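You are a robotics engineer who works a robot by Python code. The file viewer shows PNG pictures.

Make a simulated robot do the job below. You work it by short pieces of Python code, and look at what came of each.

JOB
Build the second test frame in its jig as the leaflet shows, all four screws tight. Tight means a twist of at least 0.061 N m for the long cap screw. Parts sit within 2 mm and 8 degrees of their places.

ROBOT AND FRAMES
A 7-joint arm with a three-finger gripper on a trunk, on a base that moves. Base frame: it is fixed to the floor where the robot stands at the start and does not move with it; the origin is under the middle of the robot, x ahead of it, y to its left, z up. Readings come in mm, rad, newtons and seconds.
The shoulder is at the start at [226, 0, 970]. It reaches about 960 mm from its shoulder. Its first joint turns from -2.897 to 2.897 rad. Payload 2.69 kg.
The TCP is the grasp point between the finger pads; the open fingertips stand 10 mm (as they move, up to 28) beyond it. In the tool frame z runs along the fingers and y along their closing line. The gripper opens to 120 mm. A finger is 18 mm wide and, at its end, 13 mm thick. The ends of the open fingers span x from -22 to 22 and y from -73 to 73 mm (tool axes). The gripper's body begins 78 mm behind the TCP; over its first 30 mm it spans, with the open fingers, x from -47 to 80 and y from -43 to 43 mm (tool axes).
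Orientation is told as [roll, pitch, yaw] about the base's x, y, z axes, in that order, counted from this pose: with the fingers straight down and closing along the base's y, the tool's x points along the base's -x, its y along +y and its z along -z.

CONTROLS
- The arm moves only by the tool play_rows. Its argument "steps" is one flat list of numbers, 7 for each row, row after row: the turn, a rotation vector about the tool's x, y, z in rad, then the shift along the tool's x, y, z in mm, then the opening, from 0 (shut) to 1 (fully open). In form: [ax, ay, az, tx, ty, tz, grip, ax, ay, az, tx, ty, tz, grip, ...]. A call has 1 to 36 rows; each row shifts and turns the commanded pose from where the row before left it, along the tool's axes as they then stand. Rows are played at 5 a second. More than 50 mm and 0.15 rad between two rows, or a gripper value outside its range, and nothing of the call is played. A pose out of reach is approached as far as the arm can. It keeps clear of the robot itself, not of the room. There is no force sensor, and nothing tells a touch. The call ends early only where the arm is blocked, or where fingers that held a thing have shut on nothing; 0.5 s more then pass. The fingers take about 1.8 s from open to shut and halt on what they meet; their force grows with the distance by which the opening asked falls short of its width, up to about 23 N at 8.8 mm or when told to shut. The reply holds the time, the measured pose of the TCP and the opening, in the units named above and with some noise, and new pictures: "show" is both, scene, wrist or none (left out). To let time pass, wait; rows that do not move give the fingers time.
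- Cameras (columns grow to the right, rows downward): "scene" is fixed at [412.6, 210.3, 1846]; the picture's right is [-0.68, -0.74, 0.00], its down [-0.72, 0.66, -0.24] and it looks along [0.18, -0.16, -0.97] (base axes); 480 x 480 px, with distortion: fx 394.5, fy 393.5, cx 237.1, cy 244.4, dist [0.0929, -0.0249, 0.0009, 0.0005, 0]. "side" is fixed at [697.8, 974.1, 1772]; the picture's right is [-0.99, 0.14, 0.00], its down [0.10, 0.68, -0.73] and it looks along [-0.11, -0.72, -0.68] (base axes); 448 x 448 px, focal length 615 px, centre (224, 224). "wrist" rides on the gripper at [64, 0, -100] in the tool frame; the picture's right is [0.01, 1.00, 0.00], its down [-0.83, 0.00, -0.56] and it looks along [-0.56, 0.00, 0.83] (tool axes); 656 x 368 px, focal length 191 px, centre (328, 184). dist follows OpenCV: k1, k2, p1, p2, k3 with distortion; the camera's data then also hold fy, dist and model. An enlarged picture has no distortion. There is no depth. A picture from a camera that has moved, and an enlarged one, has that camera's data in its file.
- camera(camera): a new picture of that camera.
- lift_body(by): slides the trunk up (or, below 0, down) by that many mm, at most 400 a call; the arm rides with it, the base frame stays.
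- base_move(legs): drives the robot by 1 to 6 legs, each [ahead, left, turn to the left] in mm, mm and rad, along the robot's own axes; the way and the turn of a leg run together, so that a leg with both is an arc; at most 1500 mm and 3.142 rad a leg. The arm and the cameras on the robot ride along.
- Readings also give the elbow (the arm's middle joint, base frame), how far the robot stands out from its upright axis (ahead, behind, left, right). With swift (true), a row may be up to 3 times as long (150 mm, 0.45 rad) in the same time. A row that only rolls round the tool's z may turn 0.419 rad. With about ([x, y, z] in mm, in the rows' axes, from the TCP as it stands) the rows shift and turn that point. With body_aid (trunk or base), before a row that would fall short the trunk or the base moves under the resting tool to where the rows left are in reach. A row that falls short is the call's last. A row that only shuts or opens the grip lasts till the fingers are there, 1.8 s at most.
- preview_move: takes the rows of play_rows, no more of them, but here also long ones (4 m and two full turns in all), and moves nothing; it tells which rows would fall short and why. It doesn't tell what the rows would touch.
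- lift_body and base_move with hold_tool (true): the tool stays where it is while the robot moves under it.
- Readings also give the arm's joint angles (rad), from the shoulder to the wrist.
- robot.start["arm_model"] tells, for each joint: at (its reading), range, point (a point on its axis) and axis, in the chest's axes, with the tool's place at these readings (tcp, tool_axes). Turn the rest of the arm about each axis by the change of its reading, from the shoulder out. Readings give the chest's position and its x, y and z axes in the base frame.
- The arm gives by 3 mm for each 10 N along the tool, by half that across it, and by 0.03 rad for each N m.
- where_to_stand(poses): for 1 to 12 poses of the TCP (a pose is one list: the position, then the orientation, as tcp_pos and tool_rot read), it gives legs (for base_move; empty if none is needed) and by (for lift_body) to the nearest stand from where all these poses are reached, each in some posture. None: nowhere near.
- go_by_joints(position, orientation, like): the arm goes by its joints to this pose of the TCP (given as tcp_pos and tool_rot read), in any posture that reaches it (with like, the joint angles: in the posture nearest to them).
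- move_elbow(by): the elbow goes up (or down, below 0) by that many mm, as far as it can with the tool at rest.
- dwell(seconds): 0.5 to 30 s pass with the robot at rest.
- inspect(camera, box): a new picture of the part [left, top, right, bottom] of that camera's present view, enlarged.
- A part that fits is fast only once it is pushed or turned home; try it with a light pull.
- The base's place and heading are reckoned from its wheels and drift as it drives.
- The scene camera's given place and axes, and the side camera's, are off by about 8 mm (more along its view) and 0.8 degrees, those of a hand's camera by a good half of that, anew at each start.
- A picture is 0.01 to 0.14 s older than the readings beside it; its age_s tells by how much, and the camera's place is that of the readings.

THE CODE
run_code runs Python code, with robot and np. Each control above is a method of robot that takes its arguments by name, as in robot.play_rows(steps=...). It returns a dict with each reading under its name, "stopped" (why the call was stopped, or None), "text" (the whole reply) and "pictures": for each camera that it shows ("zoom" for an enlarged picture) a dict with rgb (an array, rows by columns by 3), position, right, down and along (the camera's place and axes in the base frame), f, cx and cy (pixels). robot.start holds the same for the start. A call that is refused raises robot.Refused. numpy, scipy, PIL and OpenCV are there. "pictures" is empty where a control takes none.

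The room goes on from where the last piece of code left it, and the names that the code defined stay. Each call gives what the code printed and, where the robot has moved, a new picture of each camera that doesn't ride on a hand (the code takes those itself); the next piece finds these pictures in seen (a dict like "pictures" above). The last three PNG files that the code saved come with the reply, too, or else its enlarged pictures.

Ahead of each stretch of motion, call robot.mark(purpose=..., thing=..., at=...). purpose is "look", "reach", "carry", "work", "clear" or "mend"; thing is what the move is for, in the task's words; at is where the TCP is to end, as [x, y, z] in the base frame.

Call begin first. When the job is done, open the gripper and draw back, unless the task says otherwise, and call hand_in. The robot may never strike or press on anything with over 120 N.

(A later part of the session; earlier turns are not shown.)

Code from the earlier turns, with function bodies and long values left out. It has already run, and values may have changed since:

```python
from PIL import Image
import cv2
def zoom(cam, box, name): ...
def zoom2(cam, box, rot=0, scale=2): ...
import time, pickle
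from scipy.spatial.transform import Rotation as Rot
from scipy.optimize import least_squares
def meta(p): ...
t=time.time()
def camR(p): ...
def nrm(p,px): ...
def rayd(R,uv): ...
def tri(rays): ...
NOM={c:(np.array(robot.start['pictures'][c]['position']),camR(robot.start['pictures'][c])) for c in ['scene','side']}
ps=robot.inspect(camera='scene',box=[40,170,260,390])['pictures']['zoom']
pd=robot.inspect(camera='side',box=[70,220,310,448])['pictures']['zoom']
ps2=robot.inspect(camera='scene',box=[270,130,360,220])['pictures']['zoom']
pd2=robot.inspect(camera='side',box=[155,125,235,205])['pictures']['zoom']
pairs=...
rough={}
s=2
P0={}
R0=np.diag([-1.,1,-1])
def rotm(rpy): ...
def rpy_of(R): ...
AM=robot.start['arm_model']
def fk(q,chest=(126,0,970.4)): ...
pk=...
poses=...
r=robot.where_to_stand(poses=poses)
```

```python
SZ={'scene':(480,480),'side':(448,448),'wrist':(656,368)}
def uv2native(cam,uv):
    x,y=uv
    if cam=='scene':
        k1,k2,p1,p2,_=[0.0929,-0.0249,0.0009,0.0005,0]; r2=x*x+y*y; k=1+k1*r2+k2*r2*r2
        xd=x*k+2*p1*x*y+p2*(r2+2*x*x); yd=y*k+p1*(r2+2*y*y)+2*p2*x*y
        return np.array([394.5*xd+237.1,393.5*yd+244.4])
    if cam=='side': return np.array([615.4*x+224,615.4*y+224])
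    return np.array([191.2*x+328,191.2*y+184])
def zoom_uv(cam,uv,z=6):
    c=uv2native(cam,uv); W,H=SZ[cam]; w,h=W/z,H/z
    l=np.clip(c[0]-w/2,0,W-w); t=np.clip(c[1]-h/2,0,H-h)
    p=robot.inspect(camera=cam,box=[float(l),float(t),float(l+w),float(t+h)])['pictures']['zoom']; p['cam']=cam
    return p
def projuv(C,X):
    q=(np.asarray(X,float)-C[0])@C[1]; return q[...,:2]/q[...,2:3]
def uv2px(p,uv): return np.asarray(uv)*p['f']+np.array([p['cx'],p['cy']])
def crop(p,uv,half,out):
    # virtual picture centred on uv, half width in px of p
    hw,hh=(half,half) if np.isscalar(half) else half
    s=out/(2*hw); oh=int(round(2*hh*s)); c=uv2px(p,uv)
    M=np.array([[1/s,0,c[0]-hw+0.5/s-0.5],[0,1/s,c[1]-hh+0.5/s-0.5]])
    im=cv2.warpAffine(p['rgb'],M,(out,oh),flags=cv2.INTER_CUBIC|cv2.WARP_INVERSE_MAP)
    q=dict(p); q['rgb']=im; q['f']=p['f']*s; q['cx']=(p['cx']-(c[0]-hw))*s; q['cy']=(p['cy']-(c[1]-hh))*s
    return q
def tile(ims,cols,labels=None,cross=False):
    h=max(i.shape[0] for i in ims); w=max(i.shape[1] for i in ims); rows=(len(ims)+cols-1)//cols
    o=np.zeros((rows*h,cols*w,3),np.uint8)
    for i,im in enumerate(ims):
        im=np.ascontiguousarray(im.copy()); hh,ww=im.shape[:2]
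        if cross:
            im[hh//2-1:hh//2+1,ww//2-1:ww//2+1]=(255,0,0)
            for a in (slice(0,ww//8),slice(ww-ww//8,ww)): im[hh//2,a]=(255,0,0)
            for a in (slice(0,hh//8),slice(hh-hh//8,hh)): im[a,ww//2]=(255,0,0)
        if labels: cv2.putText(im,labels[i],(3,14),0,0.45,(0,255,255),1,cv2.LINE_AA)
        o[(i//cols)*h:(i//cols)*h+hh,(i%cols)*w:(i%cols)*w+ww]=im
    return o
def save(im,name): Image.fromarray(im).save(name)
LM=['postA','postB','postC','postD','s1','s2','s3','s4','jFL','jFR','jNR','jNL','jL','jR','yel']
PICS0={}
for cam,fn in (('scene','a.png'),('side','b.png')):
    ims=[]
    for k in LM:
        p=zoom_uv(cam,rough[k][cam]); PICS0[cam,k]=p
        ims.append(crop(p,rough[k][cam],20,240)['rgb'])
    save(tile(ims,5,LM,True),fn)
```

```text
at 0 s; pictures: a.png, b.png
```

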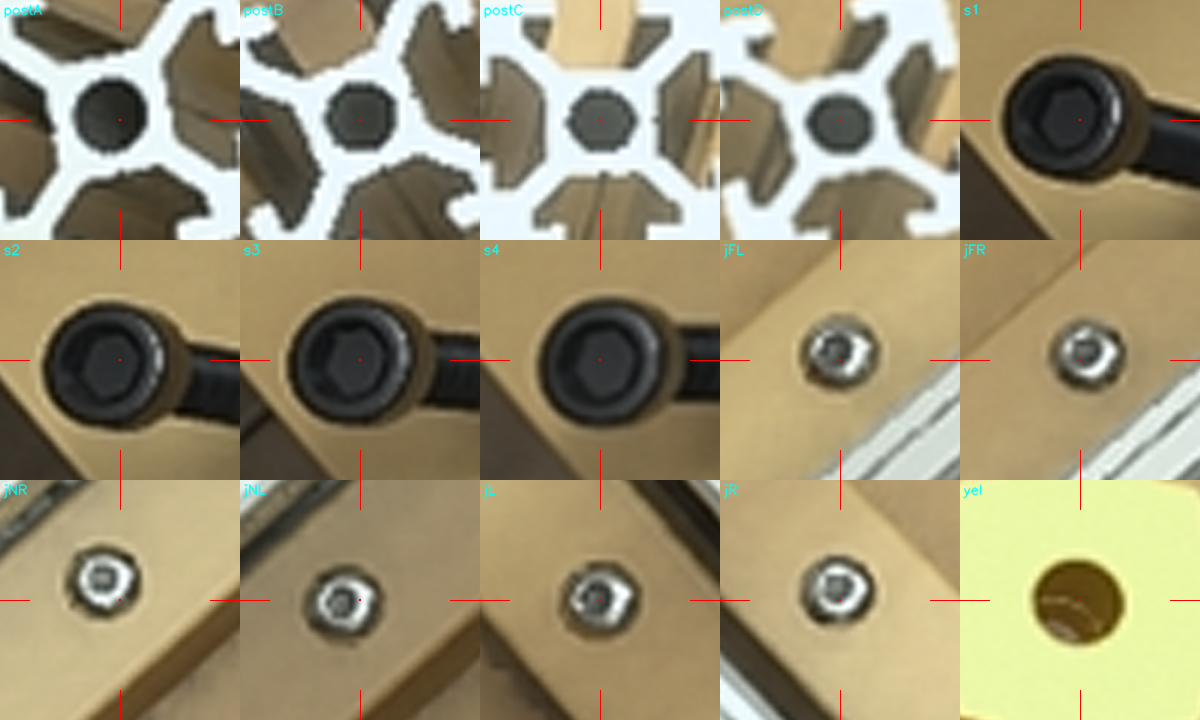

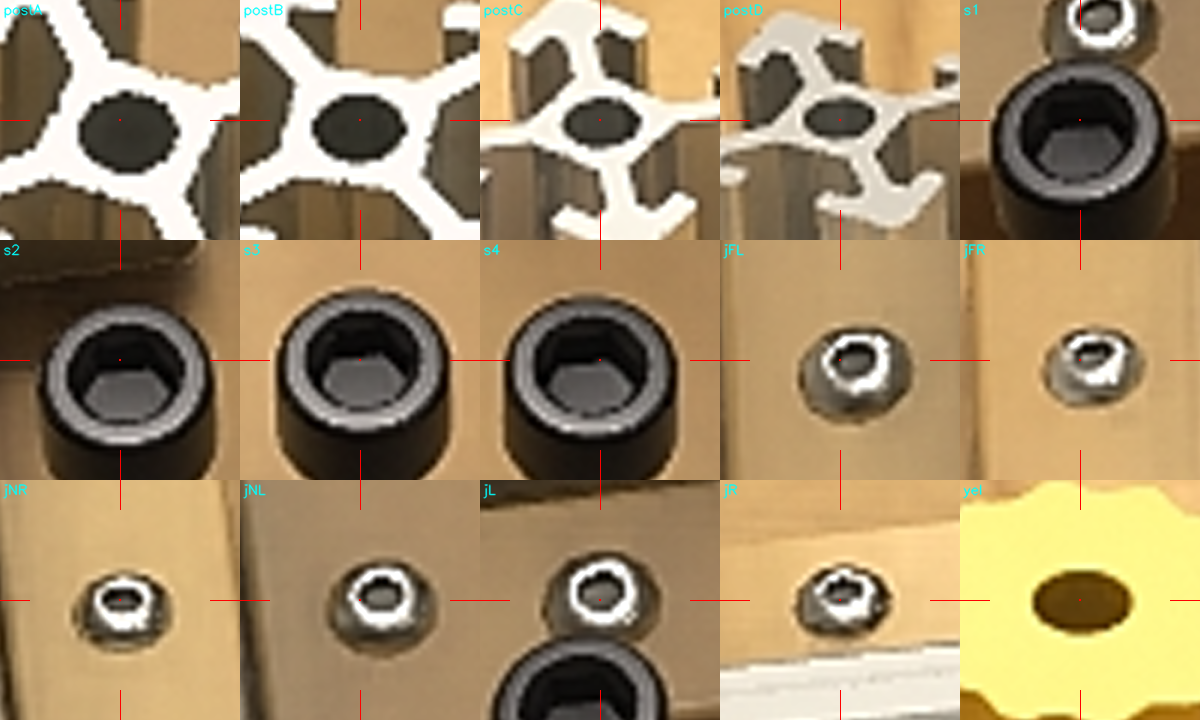

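```python
man={'scene':dict(postA=(110.5,114),postB=(120.5,117),postC=(121.5,121),postD=(120,123.5),s1=(103,117),s2=(106,125),s3=(110,121),s4=(122,122),jFL=(115,112),jFR=(125,113),jNR=(102,99),jNL=(100,122),jL=(116,120),jR=(117,107),yel=(118,122)),
'side':dict(postA=(128.5,132.5),postB=(119,127.5),postC=(122,121),postD=(119,117.5),s1=(119,132),s2=(126,134),s3=(123,121),s4=(110,128),jFL=(135,120),jFR=(133,114),jNR=(122,119),jNL=(141,114),jL=(121,110),jR=(123,110),yel=(122,121))}
OBS=[] # (view, landmark, uv, sigma in uv)
for cam in man:
    for k,px in man[cam].items():
        q=crop(PICS0[cam,k],rough[k][cam],20,240)
        OBS.append((cam,k,nrm(q,px),(0.25 if k[0] in 'py' else 0.4)/PICS0[cam,k]['f']))
pw=robot.camera(camera='wrist')['pictures']['wrist']
Cw=(np.array(pw['position']),camR(pw))
Rt=rotm(robot.start['tool_rot']); pt=np.array(robot.start['tcp_pos'])
print(robot.start['tcp_pos'],robot.start['tool_rot'])
print(Rt.T@(Cw[0]-pt)); print(np.array2string(Rt.T@Cw[1],precision=5))
ims=[];W0={}
for k in LM:
    uv=projuv(Cw,P0[k]); p=zoom_uv('wrist',uv); W0[k]=crop(p,uv,40,240); ims.append(W0[k]['rgb'])
save(tile(ims,5,LM,True),'a.png')
```

```text
[362.3, 339.7, 1114.3] [-0.001, 0.0, 0.0]
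[ 63.7    -0.399 -99.1  ]
[[ 0.0055  -0.83115 -0.55603]
 [ 0.99998  0.00366  0.00441]
 [-0.00163 -0.55604  0.83115]]
at 0 s; pictures: a.png
```

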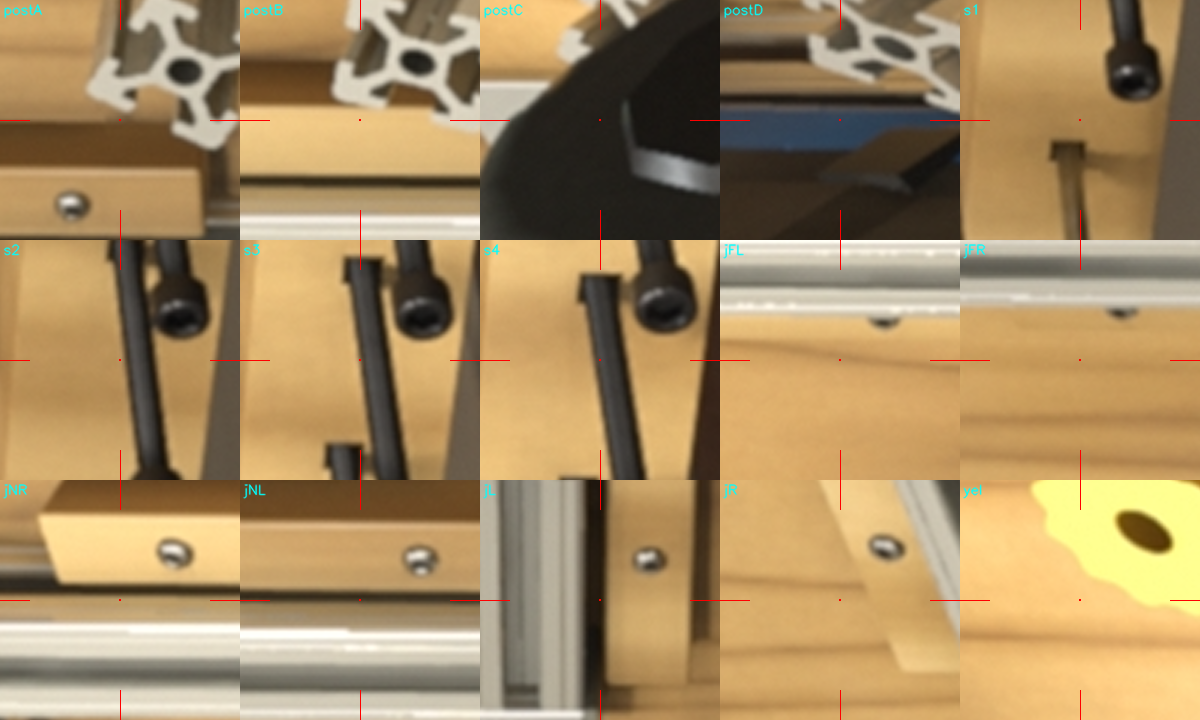

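```python
VIEWS={}
VIEWS['w0']=dict(C=Cw,tcp=pt,R=Rt,sp=3.0,sr=0.006)
for k,px in dict(postA=(184.5,71.5),postB=(177.5,62),postD=(174.5,47),s1=(175,82),s2=(181,79),s3=(185,77),s4=(187,68),yel=(184,51),jNR=(172,77),jNL=(181,84),jL=(169,83),jR=(164,71)).items():
    OBS.append(('w0',k,nrm(W0[k],px),(0.3 if k[0] in 'py' else 0.8)/1147))
poses=[[601,291,870,0,0,0],[652,-317,870,0,0,0],[585,-343,870,0,0,0],[585,-343,980,0,0,0],[493,215,840,0,0,-1.57],[799,399,930,0,0,0],[799,399,1000,0,0,0],[759,317,1050,0,0,0],[683,37,1050,0,0,0],[545,35,870,0,0,0]]
for d in [(40,70),(50,80),(60,90),(30,100)]:
    pp=np.array(poses,float);pp[:,:2]-=d
    print(d,robot.where_to_stand(poses=pp.tolist())['text'])
save(np.zeros((8,8,3),np.uint8),'a.png')
```

```text
(40, 70) legs: []
by: 0.0
(50, 80) legs: []
by: 0.0
(60, 90) legs: [[0.0, -75.0, 0.0], [0.0, 0.0, 0.262]]
by: 0.0
(30, 100) legs: []
by: 0.0
at 0 s; pictures: scene, side, a.png
```

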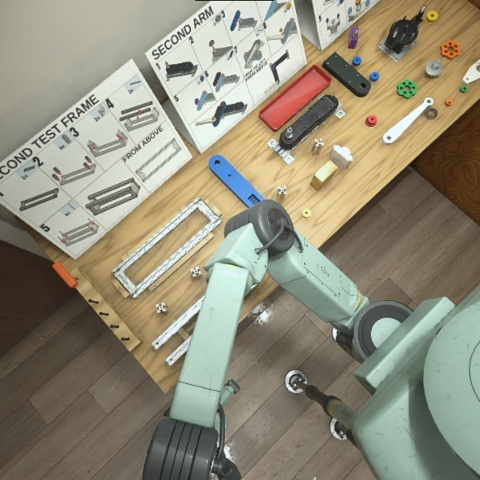

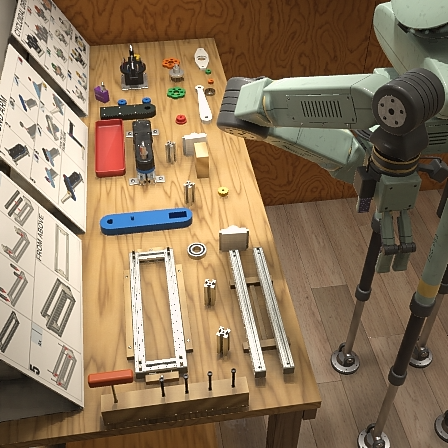

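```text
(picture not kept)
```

```python
robot.mark(purpose='reach',thing='first post',at=[402,410,1114])
r=robot.base_move(legs=[[40,70,0]]); print(r['text']); last=r
for i in range(3):
    pw=robot.camera(camera='wrist')['pictures']['wrist']; print(meta(pw))
Rt=rotm(r['tool_rot']); pt=np.array(r['tcp_pos']); Cw=(np.array(pw['position']),camR(pw))
print(Rt.T@(Cw[0]-pt)); print(np.array2string(Rt.T@Cw[1],precision=5))
```

```text
t: 1.5
tcp_pos: [402.6, 412.0, 1113.8]
tool_rot: [-0.001, 0.0, 0.001]
grip_width: 120.2
joint angles: [-0.113, 2.122, -0.948, 1.702, -0.869, 2.009, -0.981]
elbow: [556.0, 136.6, 1178.0]
trunk travel left (down, up): [-547.0, 66.0]
robot x, y, heading: [41.0, 71.4, 0.003]
stands out: [593.0, 306.0, 422.0, 306.0]
chest position: [166.0, 71.1, 969.4]
chest axes: [[1.0, 0.0021, -0.0002], [-0.0021, 1.0, -0.0002], [0.0002, 0.0002, 1.0]]
{'position': array([ 337.4,  411.8, 1213.6]), 'right': array([-0.007,  1.   ,  0.001]), 'down': array([0.832, 0.005, 0.555]), 'along': array([ 0.555,  0.005, -0.832]), 'f': 191.2, 'cx': 328.0, 'cy': 184.0, 'age_s': 0.015}
{'position': array([ 337.4,  411.8, 1213.6]), 'right': array([-0.007,  1.   ,  0.001]), 'down': array([0.832, 0.005, 0.555]), 'along': array([ 0.555,  0.005, -0.832]), 'f': 191.2, 'cx': 328.0, 'cy': 184.0, 'age_s': 0.015}
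{'position': array([ 337.4,  411.8, 1213.6]), 'right': array([-0.007,  1.   ,  0.001]), 'down': array([0.832, 0.005, 0.555]), 'along': array([ 0.555,  0.005, -0.832]), 'f': 191.2, 'cx': 328.0, 'cy': 184.0, 'age_s': 0.015}
[ 65.2    -0.235 -99.8  ]
[[ 0.006   -0.8315  -0.5555 ]
 [ 0.99998  0.00379  0.00512]
 [-0.00215 -0.55551  0.8315 ]]
at 1 s; pictures: scene, side
```

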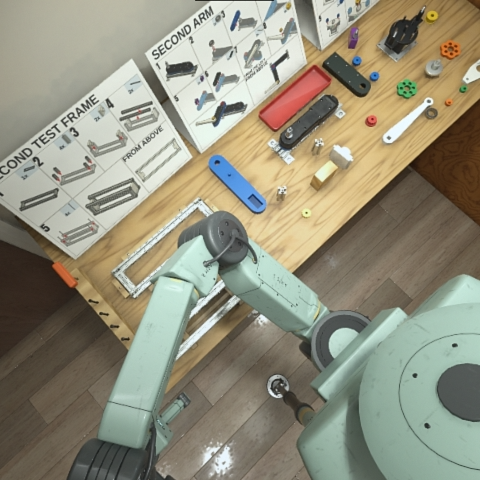

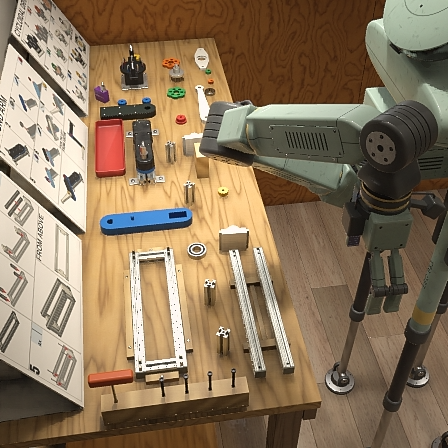

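```python
def rv(v): return Rot.from_rotvec(v).as_matrix()
def comp(C,d): return (C[0]+C[1]@d[:3], C[1]@rv(d[3:6]))
CAL={'scene':np.zeros(6),'side':np.zeros(6),'he':np.zeros(6)}; VD={}; PT=dict(P0)
def camof(v):
    if v in NOM: return comp(NOM[v],CAL[v])
    return comp(comp(VIEWS[v]['C'],VD.get(v,np.zeros(6))),CAL['he'])
LEVEL=[(['jFL','jFR','jNR','jNL','jL','jR'],0.1),(['postA','postB','postC','postD'],0.05),(['s1','s2','s3','s4'],0.1)]
from scipy.sparse import lil_matrix
def BA(verbose=True):
    vs=[v for v in VIEWS if any(o[0]==v for o in OBS)]; ks=sorted({o[1] for o in OBS})
    vi={v:i for i,v in enumerate(['scene','side']+vs)}; ki={k:i for i,k in enumerate(ks)}
    ov=np.array([vi[o[0]] for o in OBS]); ok=np.array([ki[o[1]] for o in OBS]); ouv=np.array([o[2] for o in OBS]); osg=np.array([o[3] for o in OBS])
    x0=np.r_[CAL['scene'],CAL['side'],CAL['he'],np.concatenate([VD.get(v,np.zeros(6)) for v in vs]),np.concatenate([PT[k] for k in ks])]
    pri=np.r_[[6,6,12,.01,.01,.01]*2,[4,4,6,.007,.007,.007],np.concatenate([[VIEWS[v]['sp']]*3+[VIEWS[v]['sr']]*3 for v in vs])]
    n=len(pri)
    def res(x,raw=False):
        Cs=[comp(NOM['scene'],x[:6]),comp(NOM['side'],x[6:12])]+[comp(comp(VIEWS[v]['C'],x[18+6*i:24+6*i]),x[12:18]) for i,v in enumerate(vs)]
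        O=np.array([c[0] for c in Cs]);R=np.array([c[1] for c in Cs]);X=x[n:].reshape(-1,3)
        q=np.einsum('ni,nij->nj',X[ok]-O[ov],R[ov]); e=(q[:,:2]/q[:,2:]-ouv)/osg[:,None]
        if raw: return e
        ex=[]
        for g,s in LEVEL:
            z=np.array([X[ki[k],2] for k in g if k in ki])
            if len(z): ex+=list((z-z.mean())/s)
        return np.r_[e.ravel(),x[:n]/pri,ex,(x[n:]-x0[n:])/300]
    s=least_squares(res,x0,x_scale=np.r_[pri,np.ones(len(x0)-n)],loss='soft_l1',f_scale=2)
    x=s.x; CAL['scene'],CAL['side'],CAL['he']=x[:6],x[6:12],x[12:18]
    for i,v in enumerate(vs): VD[v]=x[18+6*i:24+6*i]
    for k in ks: PT[k]=x[n+3*ki[k]:n+3*ki[k]+3]
    sd=np.sqrt(np.diag(np.linalg.inv(s.jac.T@s.jac))); e=res(x,True)
    if verbose:
        m=np.array([1,1,1,1e3,1e3,1e3])
        for i,c in enumerate(CAL): print(c,CAL[c]*m,'+-',sd[6*i:6*i+6]*m)
        for v in vi: print(v,'rms',round(float(np.sqrt((e[ov==vi[v]]**2).mean())),2),int((ov==vi[v]).sum()),VD[v]*m if v in VD else '')
        if verbose>1:
            for k in ks: print(k,PT[k],sd[n+3*ki[k]:n+3*ki[k]+3])
        for o,ee in zip(OBS,e):
            if np.abs(ee).max()>3: print('outlier',o[0],o[1],ee)
def newview(name,sp=0.5,sr=0.001):
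    pw=robot.camera(camera='wrist')['pictures']['wrist']; pw['cam']='wrist'
    VIEWS[name]=dict(C=(np.array(pw['position']),camR(pw)),tcp=np.array(last['tcp_pos']),R=rotm(last['tool_rot']),sp=sp,sr=sr,pic=pw,q=last['joint angles'],g=last['grip_width'])
    return pw
def inview(cam,C,X,m=6):
    q=(np.asarray(X)-C[0])@C[1]
    if q[2]<20: return False
    c=uv2native(cam,q[:2]/q[2]); W,H=SZ[cam]
    return m<c[0]<W-m and m<c[1]<(H-m if cam!='wrist' else 300)
PATCH={}
def patches(v,keys,mm=8,fn='a.png',cols=5):
    cam=v if v in NOM else 'wrist'; C=camof(v); ims=[];lab=[]
    for k in keys:
        if not inview(cam,C,PT[k]): continue
        uv=projuv(C,PT[k]); p=zoom_uv(cam,uv); d=((PT[k]-C[0])@C[1])[2]
        q=crop(p,uv,mm*p['f']/d,240); q['f0']=p['f']; q['src']=p; PATCH[v,k]=q; ims.append(q['rgb']);lab.append(k)
    save(tile(ims,cols,lab,True),fn); return lab
BA(2)
newview('w1'); patches('w1',LM)
```

```text
scene [  1.503   0.683   4.947 -11.969  -0.177   6.361] +- [3.908 4.132 6.807 2.321 2.353 4.813]
side [ 2.253  1.861 -6.691 -1.053  2.215  0.384] +- [4.548 4.153 9.425 1.089 3.831 3.645]
he [-0.866  1.586  0.423  2.253 -2.213 -2.772] +- [3.379 3.618 4.553 4.791 4.922 5.248]
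scene rms 0.2 15 
side rms 0.18 15 
w0 rms 0.4 12 [-0.484  0.885  0.106  1.649 -1.621 -2.026]
jFL [770.311 273.601 810.974] [5.345 4.184 7.246]
jFR [770.644  92.295 810.977] [5.653 4.924 7.245]
jL [714.628 345.044 810.962] [4.869 4.004 7.247]
jNL [659.27  273.393 810.981] [4.613 3.988 7.246]
jNR [659.549  92.036 810.972] [4.947 4.768 7.245]
jR [715.247  20.454 810.973] [5.441 5.311 7.245]
postA [595.302 297.057 855.073] [4.226 3.838 6.883]
postB [604.668 175.058 855.078] [4.47  4.232 6.883]
postC [ 612.542 -138.285  855.078] [5.31  6.475 6.883]
postD [ 643.017 -306.4    855.072] [5.996 8.057 6.884]
s1 [714.541 404.456 891.738] [4.765 4.028 6.603]
s2 [674.143 404.304 891.744] [4.507 3.955 6.603]
s3 [633.919 404.318 891.747] [4.277 3.893 6.603]
s4 [593.783 404.211 891.717] [4.082 3.84  6.603]
yel [ 529.25  -155.169  812.36 ] [5.101 6.63  7.241]
at 1 s; pictures: a.png
```

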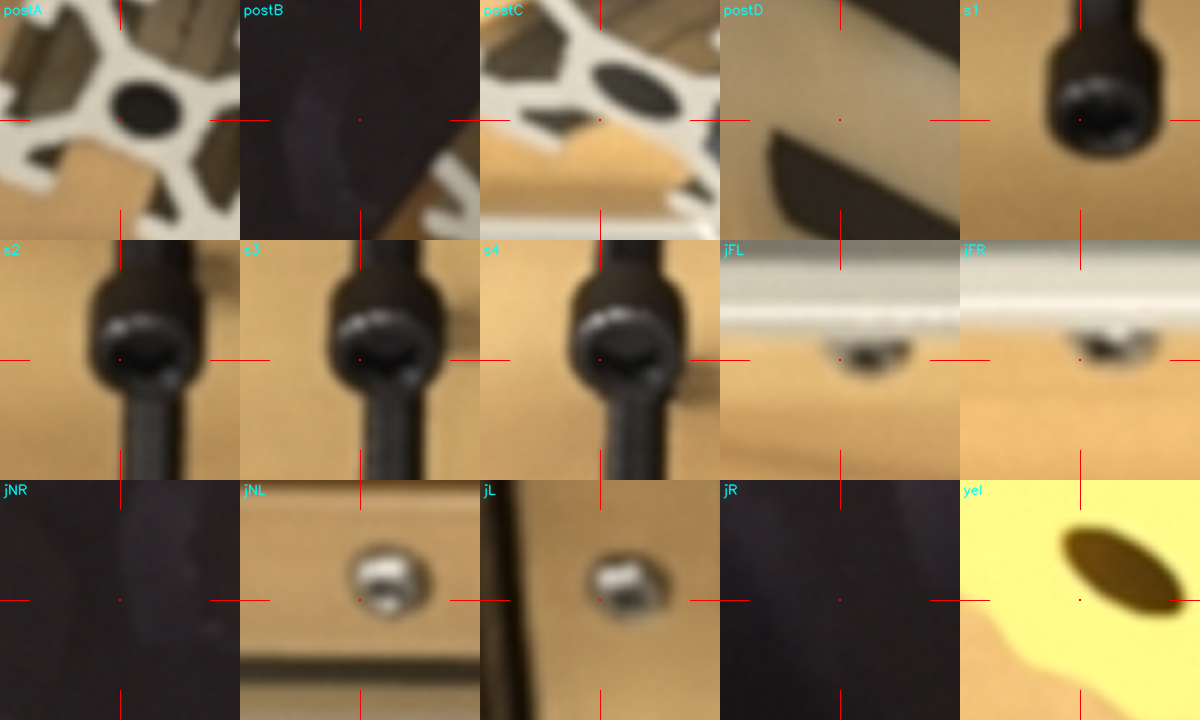

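```python
def addobs(v,d,sg=None):
    for k,px in d.items():
        q=PATCH[v,k]; OBS[:]=[o for o in OBS if not(o[0]==v and o[1]==k)]
        s=sg if sg else (1.0 if k[0] in 'py' else 2.5)
        OBS.append((v,k,nrm(q,px),np.hypot(s/q['f'],0.2/q['f0'])))
addobs('w1',dict(postA=(146,109),postC=(157,91),s1=(144,116),s2=(146,115),s3=(147,113),s4=(147,115),jNL=(147,111),jL=(148,116),yel=(163,91)))
BA(2)
def rect(p,C,c,size,s,e1=(0,-1,0),e2=(-1,0,0)):
    # picture of the plane through c; right=e1, down=e2; s px per mm
    w,h=(size,size) if np.isscalar(size) else size
    W,H=int(round(w*s)),int(round(h*s))
    a,b=np.meshgrid((np.arange(W)+.5-W/2)/s,(np.arange(H)+.5-H/2)/s)
    X=np.asarray(c)+a[...,None]*np.array(e1)+b[...,None]*np.array(e2)
    px=uv2px(p,projuv(C,X))-0.5
    return cv2.remap(p['rgb'],px[...,0].astype('f4'),px[...,1].astype('f4'),cv2.INTER_CUBIC),X
def postyaw(p,C,c):
    im,X=rect(p,C,c,32,8); d=X-c; rr=np.hypot(d[...,0],d[...,1]); th=np.arctan2(d[...,1],d[...,0])
    b=im[...,2].astype(float); ref=np.median(b[(rr>3)&(rr<3.8)])
    m=np.clip((b/ref-0.65)/0.2,0,1); m=np.minimum(np.minimum(m,np.rot90(m)),np.minimum(np.rot90(m,2),np.rot90(m,3)))
    z=(m*np.exp(4j*th)*(rr>5)*(rr<14.5)*rr).sum()
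    return np.angle(-z)/4,im
ims=[];YAW={}
for cam in ['scene','side']:
    for k in ['postA','postB','postC','postD']:
        y,im=postyaw(PICS0[cam,k],camof(cam),PT[k]); ims.append(im); print(cam,k,np.degrees(y)); YAW.setdefault(k,[]).append(y)
save(tile(ims,4,None,True),'a.png')
```

```text
scene [  1.672   1.384   3.988 -11.524  -0.166   6.713] +- [3.691 4.055 6.527 2.219 2.203 4.526]
side [ 2.667  2.25  -7.995 -0.99   2.101  0.933] +- [4.339 3.822 8.828 1.025 3.614 3.408]
he [-1.255  1.955  0.918  3.006 -4.515 -5.136] +- [3.247 3.516 4.344 2.138 2.903 3.944]
scene rms 0.2 15 
side rms 0.23 15 
w0 rms 0.4 12 [ 0.406 -0.05  -0.618  0.637  0.402  0.619]
w1 rms 0.27 9 [-0.031  0.031  0.023  0.042 -0.099 -0.116]
jFL [770.416 273.802 810.463] [5.128 3.84  6.751]
jFR [770.699  92.243 810.468] [5.42  4.724 6.75 ]
jL [714.693 345.377 810.46 ] [4.657 3.591 6.752]
jNL [659.236 273.634 810.47 ] [4.395 3.651 6.751]
jNR [659.451  92.041 810.457] [4.716 4.583 6.75 ]
jR [715.204  20.329 810.461] [5.202 5.153 6.75 ]
postA [595.165 297.348 854.554] [4.007 3.488 6.401]
postB [604.508 175.19  854.56 ] [4.246 3.999 6.401]
postC [ 612.308 -138.603  854.561] [5.048 6.364 6.401]
postD [ 642.766 -307.015  854.555] [5.705 7.938 6.402]
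s1 [714.572 404.849 891.268] [4.562 3.564 6.126]
s2 [674.12  404.733 891.276] [4.301 3.493 6.126]
s3 [633.835 404.767 891.269] [4.067 3.432 6.126]
s4 [593.678 404.673 891.259] [3.866 3.38  6.126]
yel [ 528.892 -155.529  811.725] [4.827 6.518 6.745]
scene postA -29.942058237611274
scene postB -18.635153208357632
scene postC -41.77898376318264
scene postD -31.927747929934753
side postA -30.018165549614007
side postB -18.63024415446851
side postC -41.59684194972531
side postD -32.076407645008715
at 1 s; pictures: a.png
```

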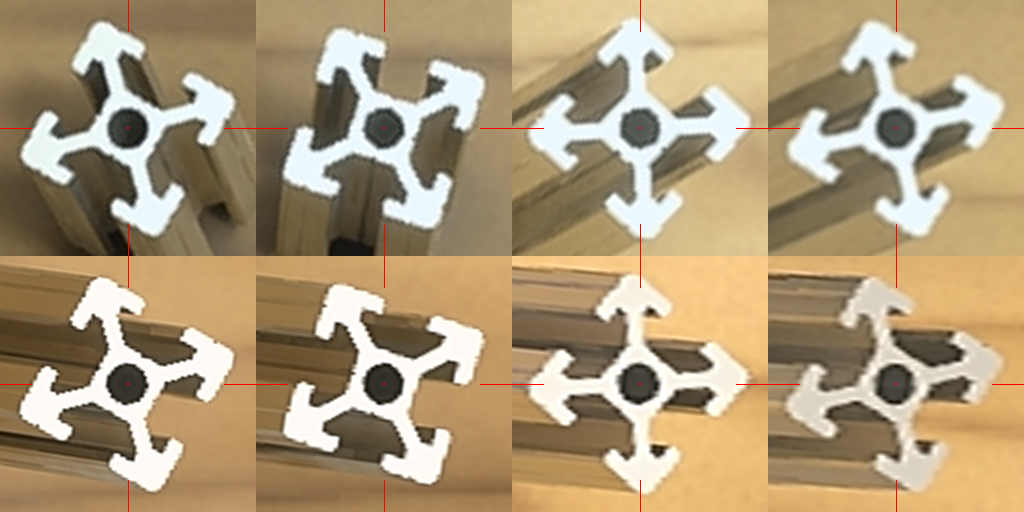

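```python
HE_p=np.array([64.0,0,-100.0])
CMD={'p':np.array([401.6,411.6,1113.7]),'R':rotm([-0.0005,0,0.0015]),'g':1.0}
LOG=[]
def yawR(deg): return rotm([0,0,np.radians(deg)])
def plan(wps,v=30,w=0.11,acc=12,blend=25):
    # wps: list of (pos,R or None,grip or None); returns dense smooth list of poses
    P=[CMD['p']];Rs=[CMD['R']];G=[CMD['g']]
    for p,R,g in wps:
        P.append(np.array(p,float) if p is not None else P[-1]);Rs.append(R if R is not None else Rs[-1]);G.append(g if g is not None else G[-1])
    rvs=[Rot.from_matrix(Rs[i].T@Rs[i+1]).as_rotvec() for i in range(len(P)-1)]
    L=np.array([max(np.linalg.norm(P[i+1]-P[i]),np.linalg.norm(rvs[i])*v/w,1e-3) for i in range(len(P)-1)]); S=np.r_[0,np.cumsum(L)]
    def at(s):
        i=min(np.searchsorted(S,s,side='right')-1,len(L)-1); f=(s-S[i])/L[i]
        p=P[i]+(P[i+1]-P[i])*f
        for j in range(1,len(P)-1):
            b=min(blend,L[j-1]/2,L[j]/2)
            if abs(s-S[j])<b:
                t=(s-S[j]+b)/(2*b); a=P[j]+(P[j-1]-P[j])*b/L[j-1]; c=P[j]+(P[j+1]-P[j])*b/L[j]
                p=(1-t)**2*a+2*t*(1-t)*P[j]+t*t*c
        return p,Rs[i]@rv(rvs[i]*f),G[i]+(G[i+1]-G[i])*f
    n=1
    while True:
        st=np.array([min(v,acc*(i+1),acc*(n-i)) for i in range(n)],float)
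        if st.sum()>=S[-1]-1e-9: break
        n+=1
    ss=np.cumsum(st)*S[-1]/st.sum()
    return [at(min(s,S[-1])) for s in ss]
def rows_of(poses):
    p,R=CMD['p'],CMD['R'];rows=[]
    for p2,R2,g in poses:
        rows.append(list(Rot.from_matrix(R.T@R2).as_rotvec())+list(R.T@(p2-p))+[float(np.clip(g,0,1))]); p,R=p2,R2
    return [float(x) for r in rows for x in r]
def play(poses,quiet=False):
    global last
    for i in range(0,len(poses),36):
        ch=poses[i:i+36]
        last=robot.play_rows(steps=rows_of(ch))
        CMD['p'],CMD['R'],CMD['g']=ch[-1]
        if last['stopped']: print('STOPPED',last['text']); break
    pw=robot.camera(camera='wrist')['pictures']['wrist']
    LOG.append(dict(cmd=dict(CMD),r={k:v for k,v in last.items() if k!='pictures'},C=(np.array(pw['position']),camR(pw))))
    if not quiet:
        print('t',last['t'],'cmd',CMD['p'],'d',np.array(last['tcp_pos'])-CMD['p'],'drot',1e3*Rot.from_matrix(rotm(last['tool_rot'])@CMD['R'].T).as_rotvec(),'dcam',pw['position']-CMD['p']-CMD['R']@HE_p,'grip',last['grip_width'])
    return last
def go(*wps,**k): return play(plan(list(wps),**k))
def prev(*wps,**k):
    ps=plan(list(wps),**k)
    if len(ps)>36: ps=ps[::-1][::2][::-1]
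    r=robot.preview_move(steps=rows_of(ps)); print(len(ps),r['text'])
prev(([595,297,930],yawR(-30),0.5))
robot.mark(purpose='reach',thing='first post',at=[595,297,852])
r=go(([560,318,1010],yawR(-20),0.7)); print(r['text'])
pw=newview('w2'); save(cv2.resize(pw['rgb'],None,fx=2,fy=2,interpolation=cv2.INTER_CUBIC),'b.png'); print(patches('w2',LM))
```

```text
12 every row is in reach
t 3.7 cmd [ 560.  318. 1010.] d [1.4 1.9 1.5] drot [2.647 4.358 1.063] dcam [1.14  1.411 0.7  ] grip 83.8
t: 3.7
tcp_pos: [561.4, 319.9, 1011.5]
tool_rot: [0.001, 0.005, -0.348]
grip_width: 83.8
joint angles: [0.358, 1.927, -1.054, 1.904, -1.033, 1.899, -1.059]
elbow: [585.6, -17.7, 1110.3]
joints allow a turn about the tool's z of: [4.189, -1.92]
trunk travel left (down, up): [-547.0, 66.0]
robot x, y, heading: [41.1, 71.8, 0.003]
stands out: [618.0, 306.0, 314.0, 306.0]
chest position: [165.5, 71.0, 970.7]
chest axes: [[1.0, 0.0021, -0.0001], [-0.0021, 1.0, 0.0], [0.0001, 0.0, 1.0]]
['postA', 'postB', 'postC', 'postD', 's1', 's2', 's3', 's4', 'jFL', 'jFR', 'jNR', 'jNL', 'jL', 'jR', 'yel']
at 4 s; pictures: scene, side, b.png, a.png
```

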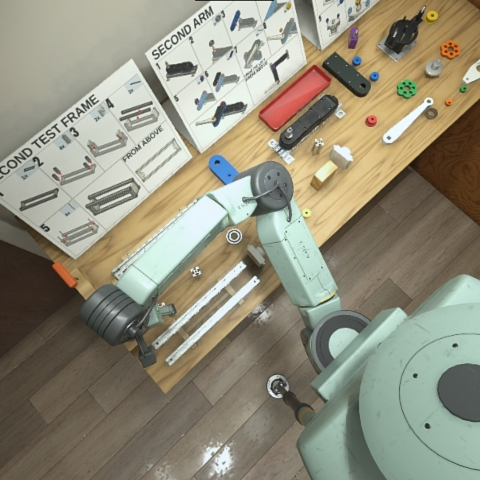

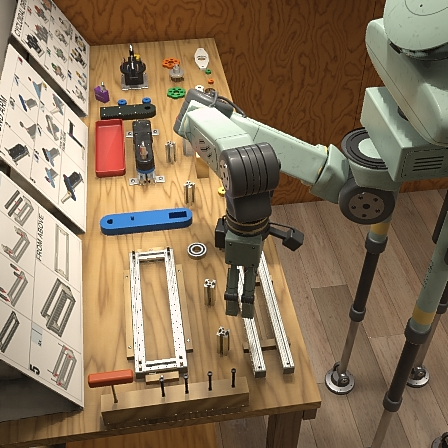

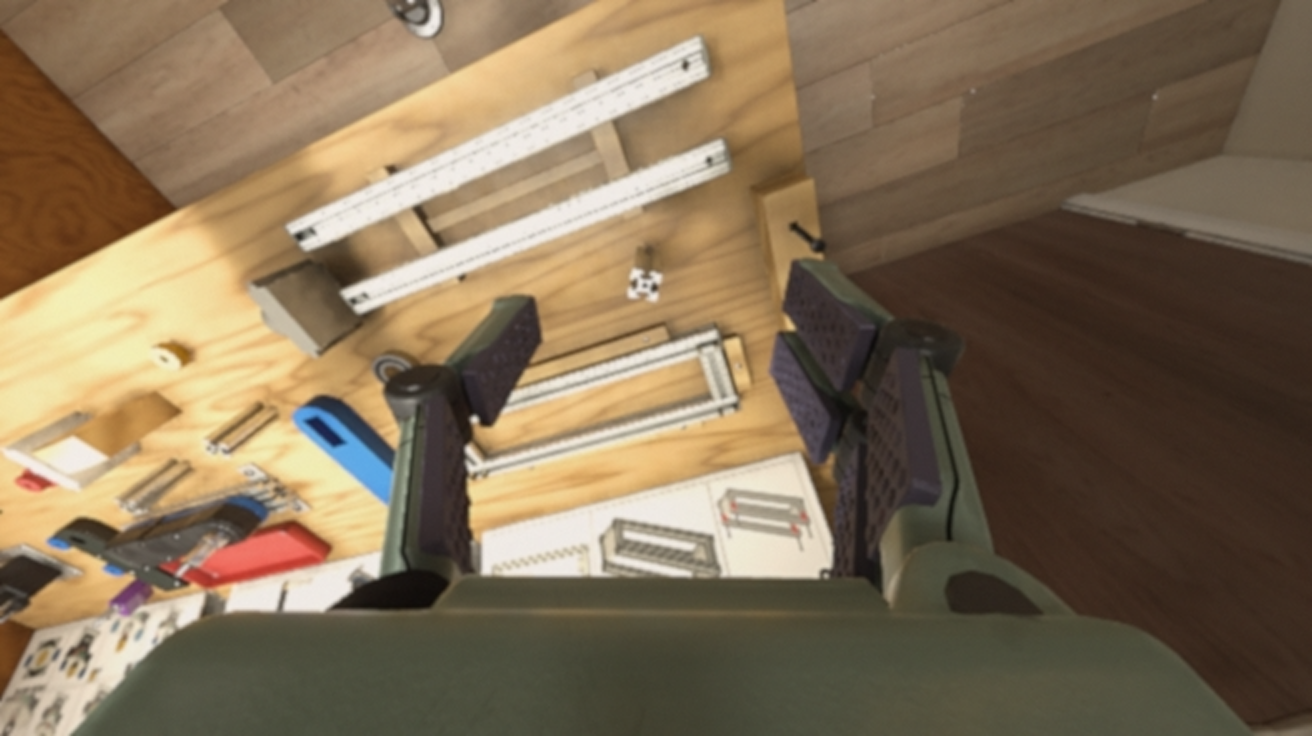

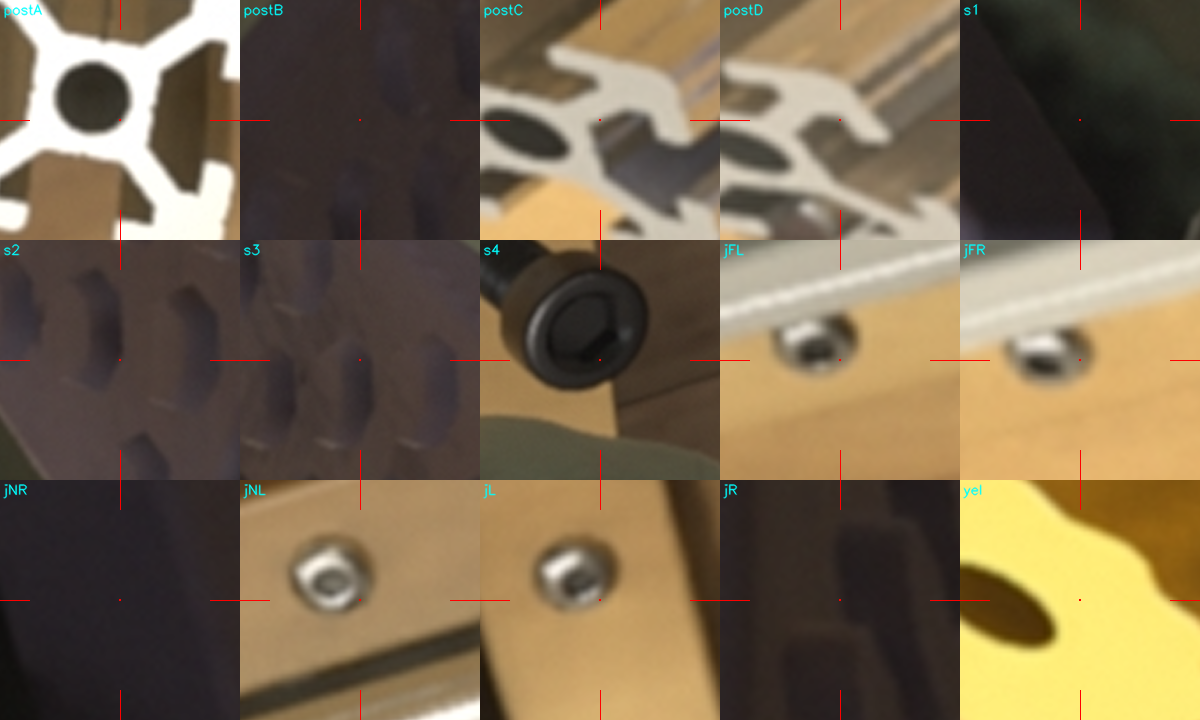

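```python
from scipy import ndimage as ndi
def holefit(p,C,z,uv,rad=2.5):
    for it in range(3):
        d=rayd(C[1],uv); c=C[0]+d*(z-C[0][2])/d[2]
        im,X=rect(p,C,c,4*rad,16); g=im.astype(float).mean(2); rr=np.linalg.norm((X-c)[...,:2],axis=2)
        lo=np.median(g[rr<rad*0.5]); hi=np.median(g[(rr>rad*1.2)&(rr<rad*1.45)])
        lab,n=ndi.label((g<(lo+hi)/2)&(rr<rad*1.5)); l=lab[im.shape[0]//2,im.shape[1]//2]
        if l==0: return None,0
        m=ndi.binary_fill_holes(lab==l); uv=projuv(C,X[m].mean(0))
    return uv,2*np.sqrt(m.sum()/np.pi)/16
def autoholes(v,d):
    for k,px in d.items():
        q=PATCH[v,k]; uv,dia=holefit(q['src'],camof(v),PT[k][2],nrm(q,px),3.2 if k=='yel' else 2.5)
        if uv is None: print(k,'fail');continue
        print(k,'dia',round(dia,2),uv2px(q,uv)); OBS[:]=[o for o in OBS if not(o[0]==v and o[1]==k)]; OBS.append((v,k,uv,0.2/q['f0']))
autoholes('w2',dict(postA=(93,97),postC=(44,135),postD=(32,152),yel=(40,126)))
addobs('w2',dict(s4=(106,89),jFL=(95,109),jFR=(84,122),jNL=(90,101),jL=(97,102)))
BA(2)
def shot(cam,X,z=6,v=None):
    C=camof(cam) if cam in NOM else (camof(v) if v else wristC())
    p=zoom_uv(cam,projuv(C,X),z); p['C']=C; return p
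def wristC():
    pw=robot.camera(camera='wrist')['pictures']['wrist']; return comp((np.array(pw['position']),camR(pw)),CAL['he'])
def up(im,s=2): return cv2.resize(im,None,fx=s,fy=s,interpolation=cv2.INTER_CUBIC)
for nm,X in dict(railsR=[515,70,830],railsL=[512,350,830],pl1=[535,40,850],pl2=[578,-335,850],endR=[715,42,820],endL=[715,322,820],key=[795,405,915]).items():
    for cam in ['scene','side']: PICS0[cam,nm]=shot(cam,X)
    PICS0['w2',nm]=shot('wrist',X,v='w2')
save(up(tile([PICS0['scene','railsR']['rgb'],PICS0['scene','railsL']['rgb']],2),1.5),'a.png')
save(tile([PICS0['w2',k]['rgb'] for k in ['railsR','railsL','pl1','endL']],2),'b.png')
save(up(shot('side',CMD['p']+[0,0,20],4)['rgb']),'c.png')
```

```text
postA dia 4.97 [92.865 98.237]
postC dia 4.9 [ 45.16  134.379]
postD dia 4.84 [ 24.838 150.108]
yel dia 6.64 [ 34.232 125.831]
scene [  0.484   5.005   6.756 -12.354   1.539   8.369] +- [2.369 2.655 4.91  1.961 1.873 3.775]
side [ 4.787  1.713 -1.465 -0.395  4.164  1.601] +- [4.198 3.514 6.211 0.925 2.903 2.909]
he [-0.377  2.167 -1.317  4.898 -4.533 -2.122] +- [2.499 2.699 3.925 1.53  2.271 3.299]
scene rms 0.26 15 
side rms 0.25 15 
w0 rms 0.38 12 [ 1.154 -0.01  -0.605 -0.021 -0.895 -0.747]
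w1 rms 0.33 9 [-0.138  0.071 -0.153 -0.162 -1.067 -1.512]
w2 rms 0.31 9 [ 0.1   -0.038  0.161  0.258  0.978  1.469]
jFL [764.556 274.932 815.522] [3.233 2.807 4.691]
jFR [764.497  95.014 815.532] [3.175 2.608 4.691]
jL [709.493 345.976 815.528] [3.089 2.836 4.692]
jNL [654.379 274.97  815.542] [2.823 2.565 4.692]
jNR [654.265  94.962 815.535] [2.751 2.36  4.692]
jR [709.373  23.787 815.534] [2.974 2.484 4.692]
postA [591.013 298.646 859.364] [2.624 2.488 4.595]
postB [600.024 177.545 859.368] [2.559 2.295 4.596]
postC [ 607.169 -133.539  859.369] [2.722 2.459 4.596]
postD [ 636.96  -300.584  859.363] [3.093 2.957 4.597]
s1 [709.566 404.981 895.675] [3.127 2.977 4.523]
s2 [669.493 404.94  895.696] [2.991 2.899 4.523]
s3 [629.583 405.048 895.701] [2.864 2.827 4.522]
s4 [589.774 405.049 895.705] [2.748 2.764 4.521]
yel [ 524.389 -150.207  817.002] [2.511 2.407 4.694]
at 4 s; pictures: a.png, b.png, c.png
```

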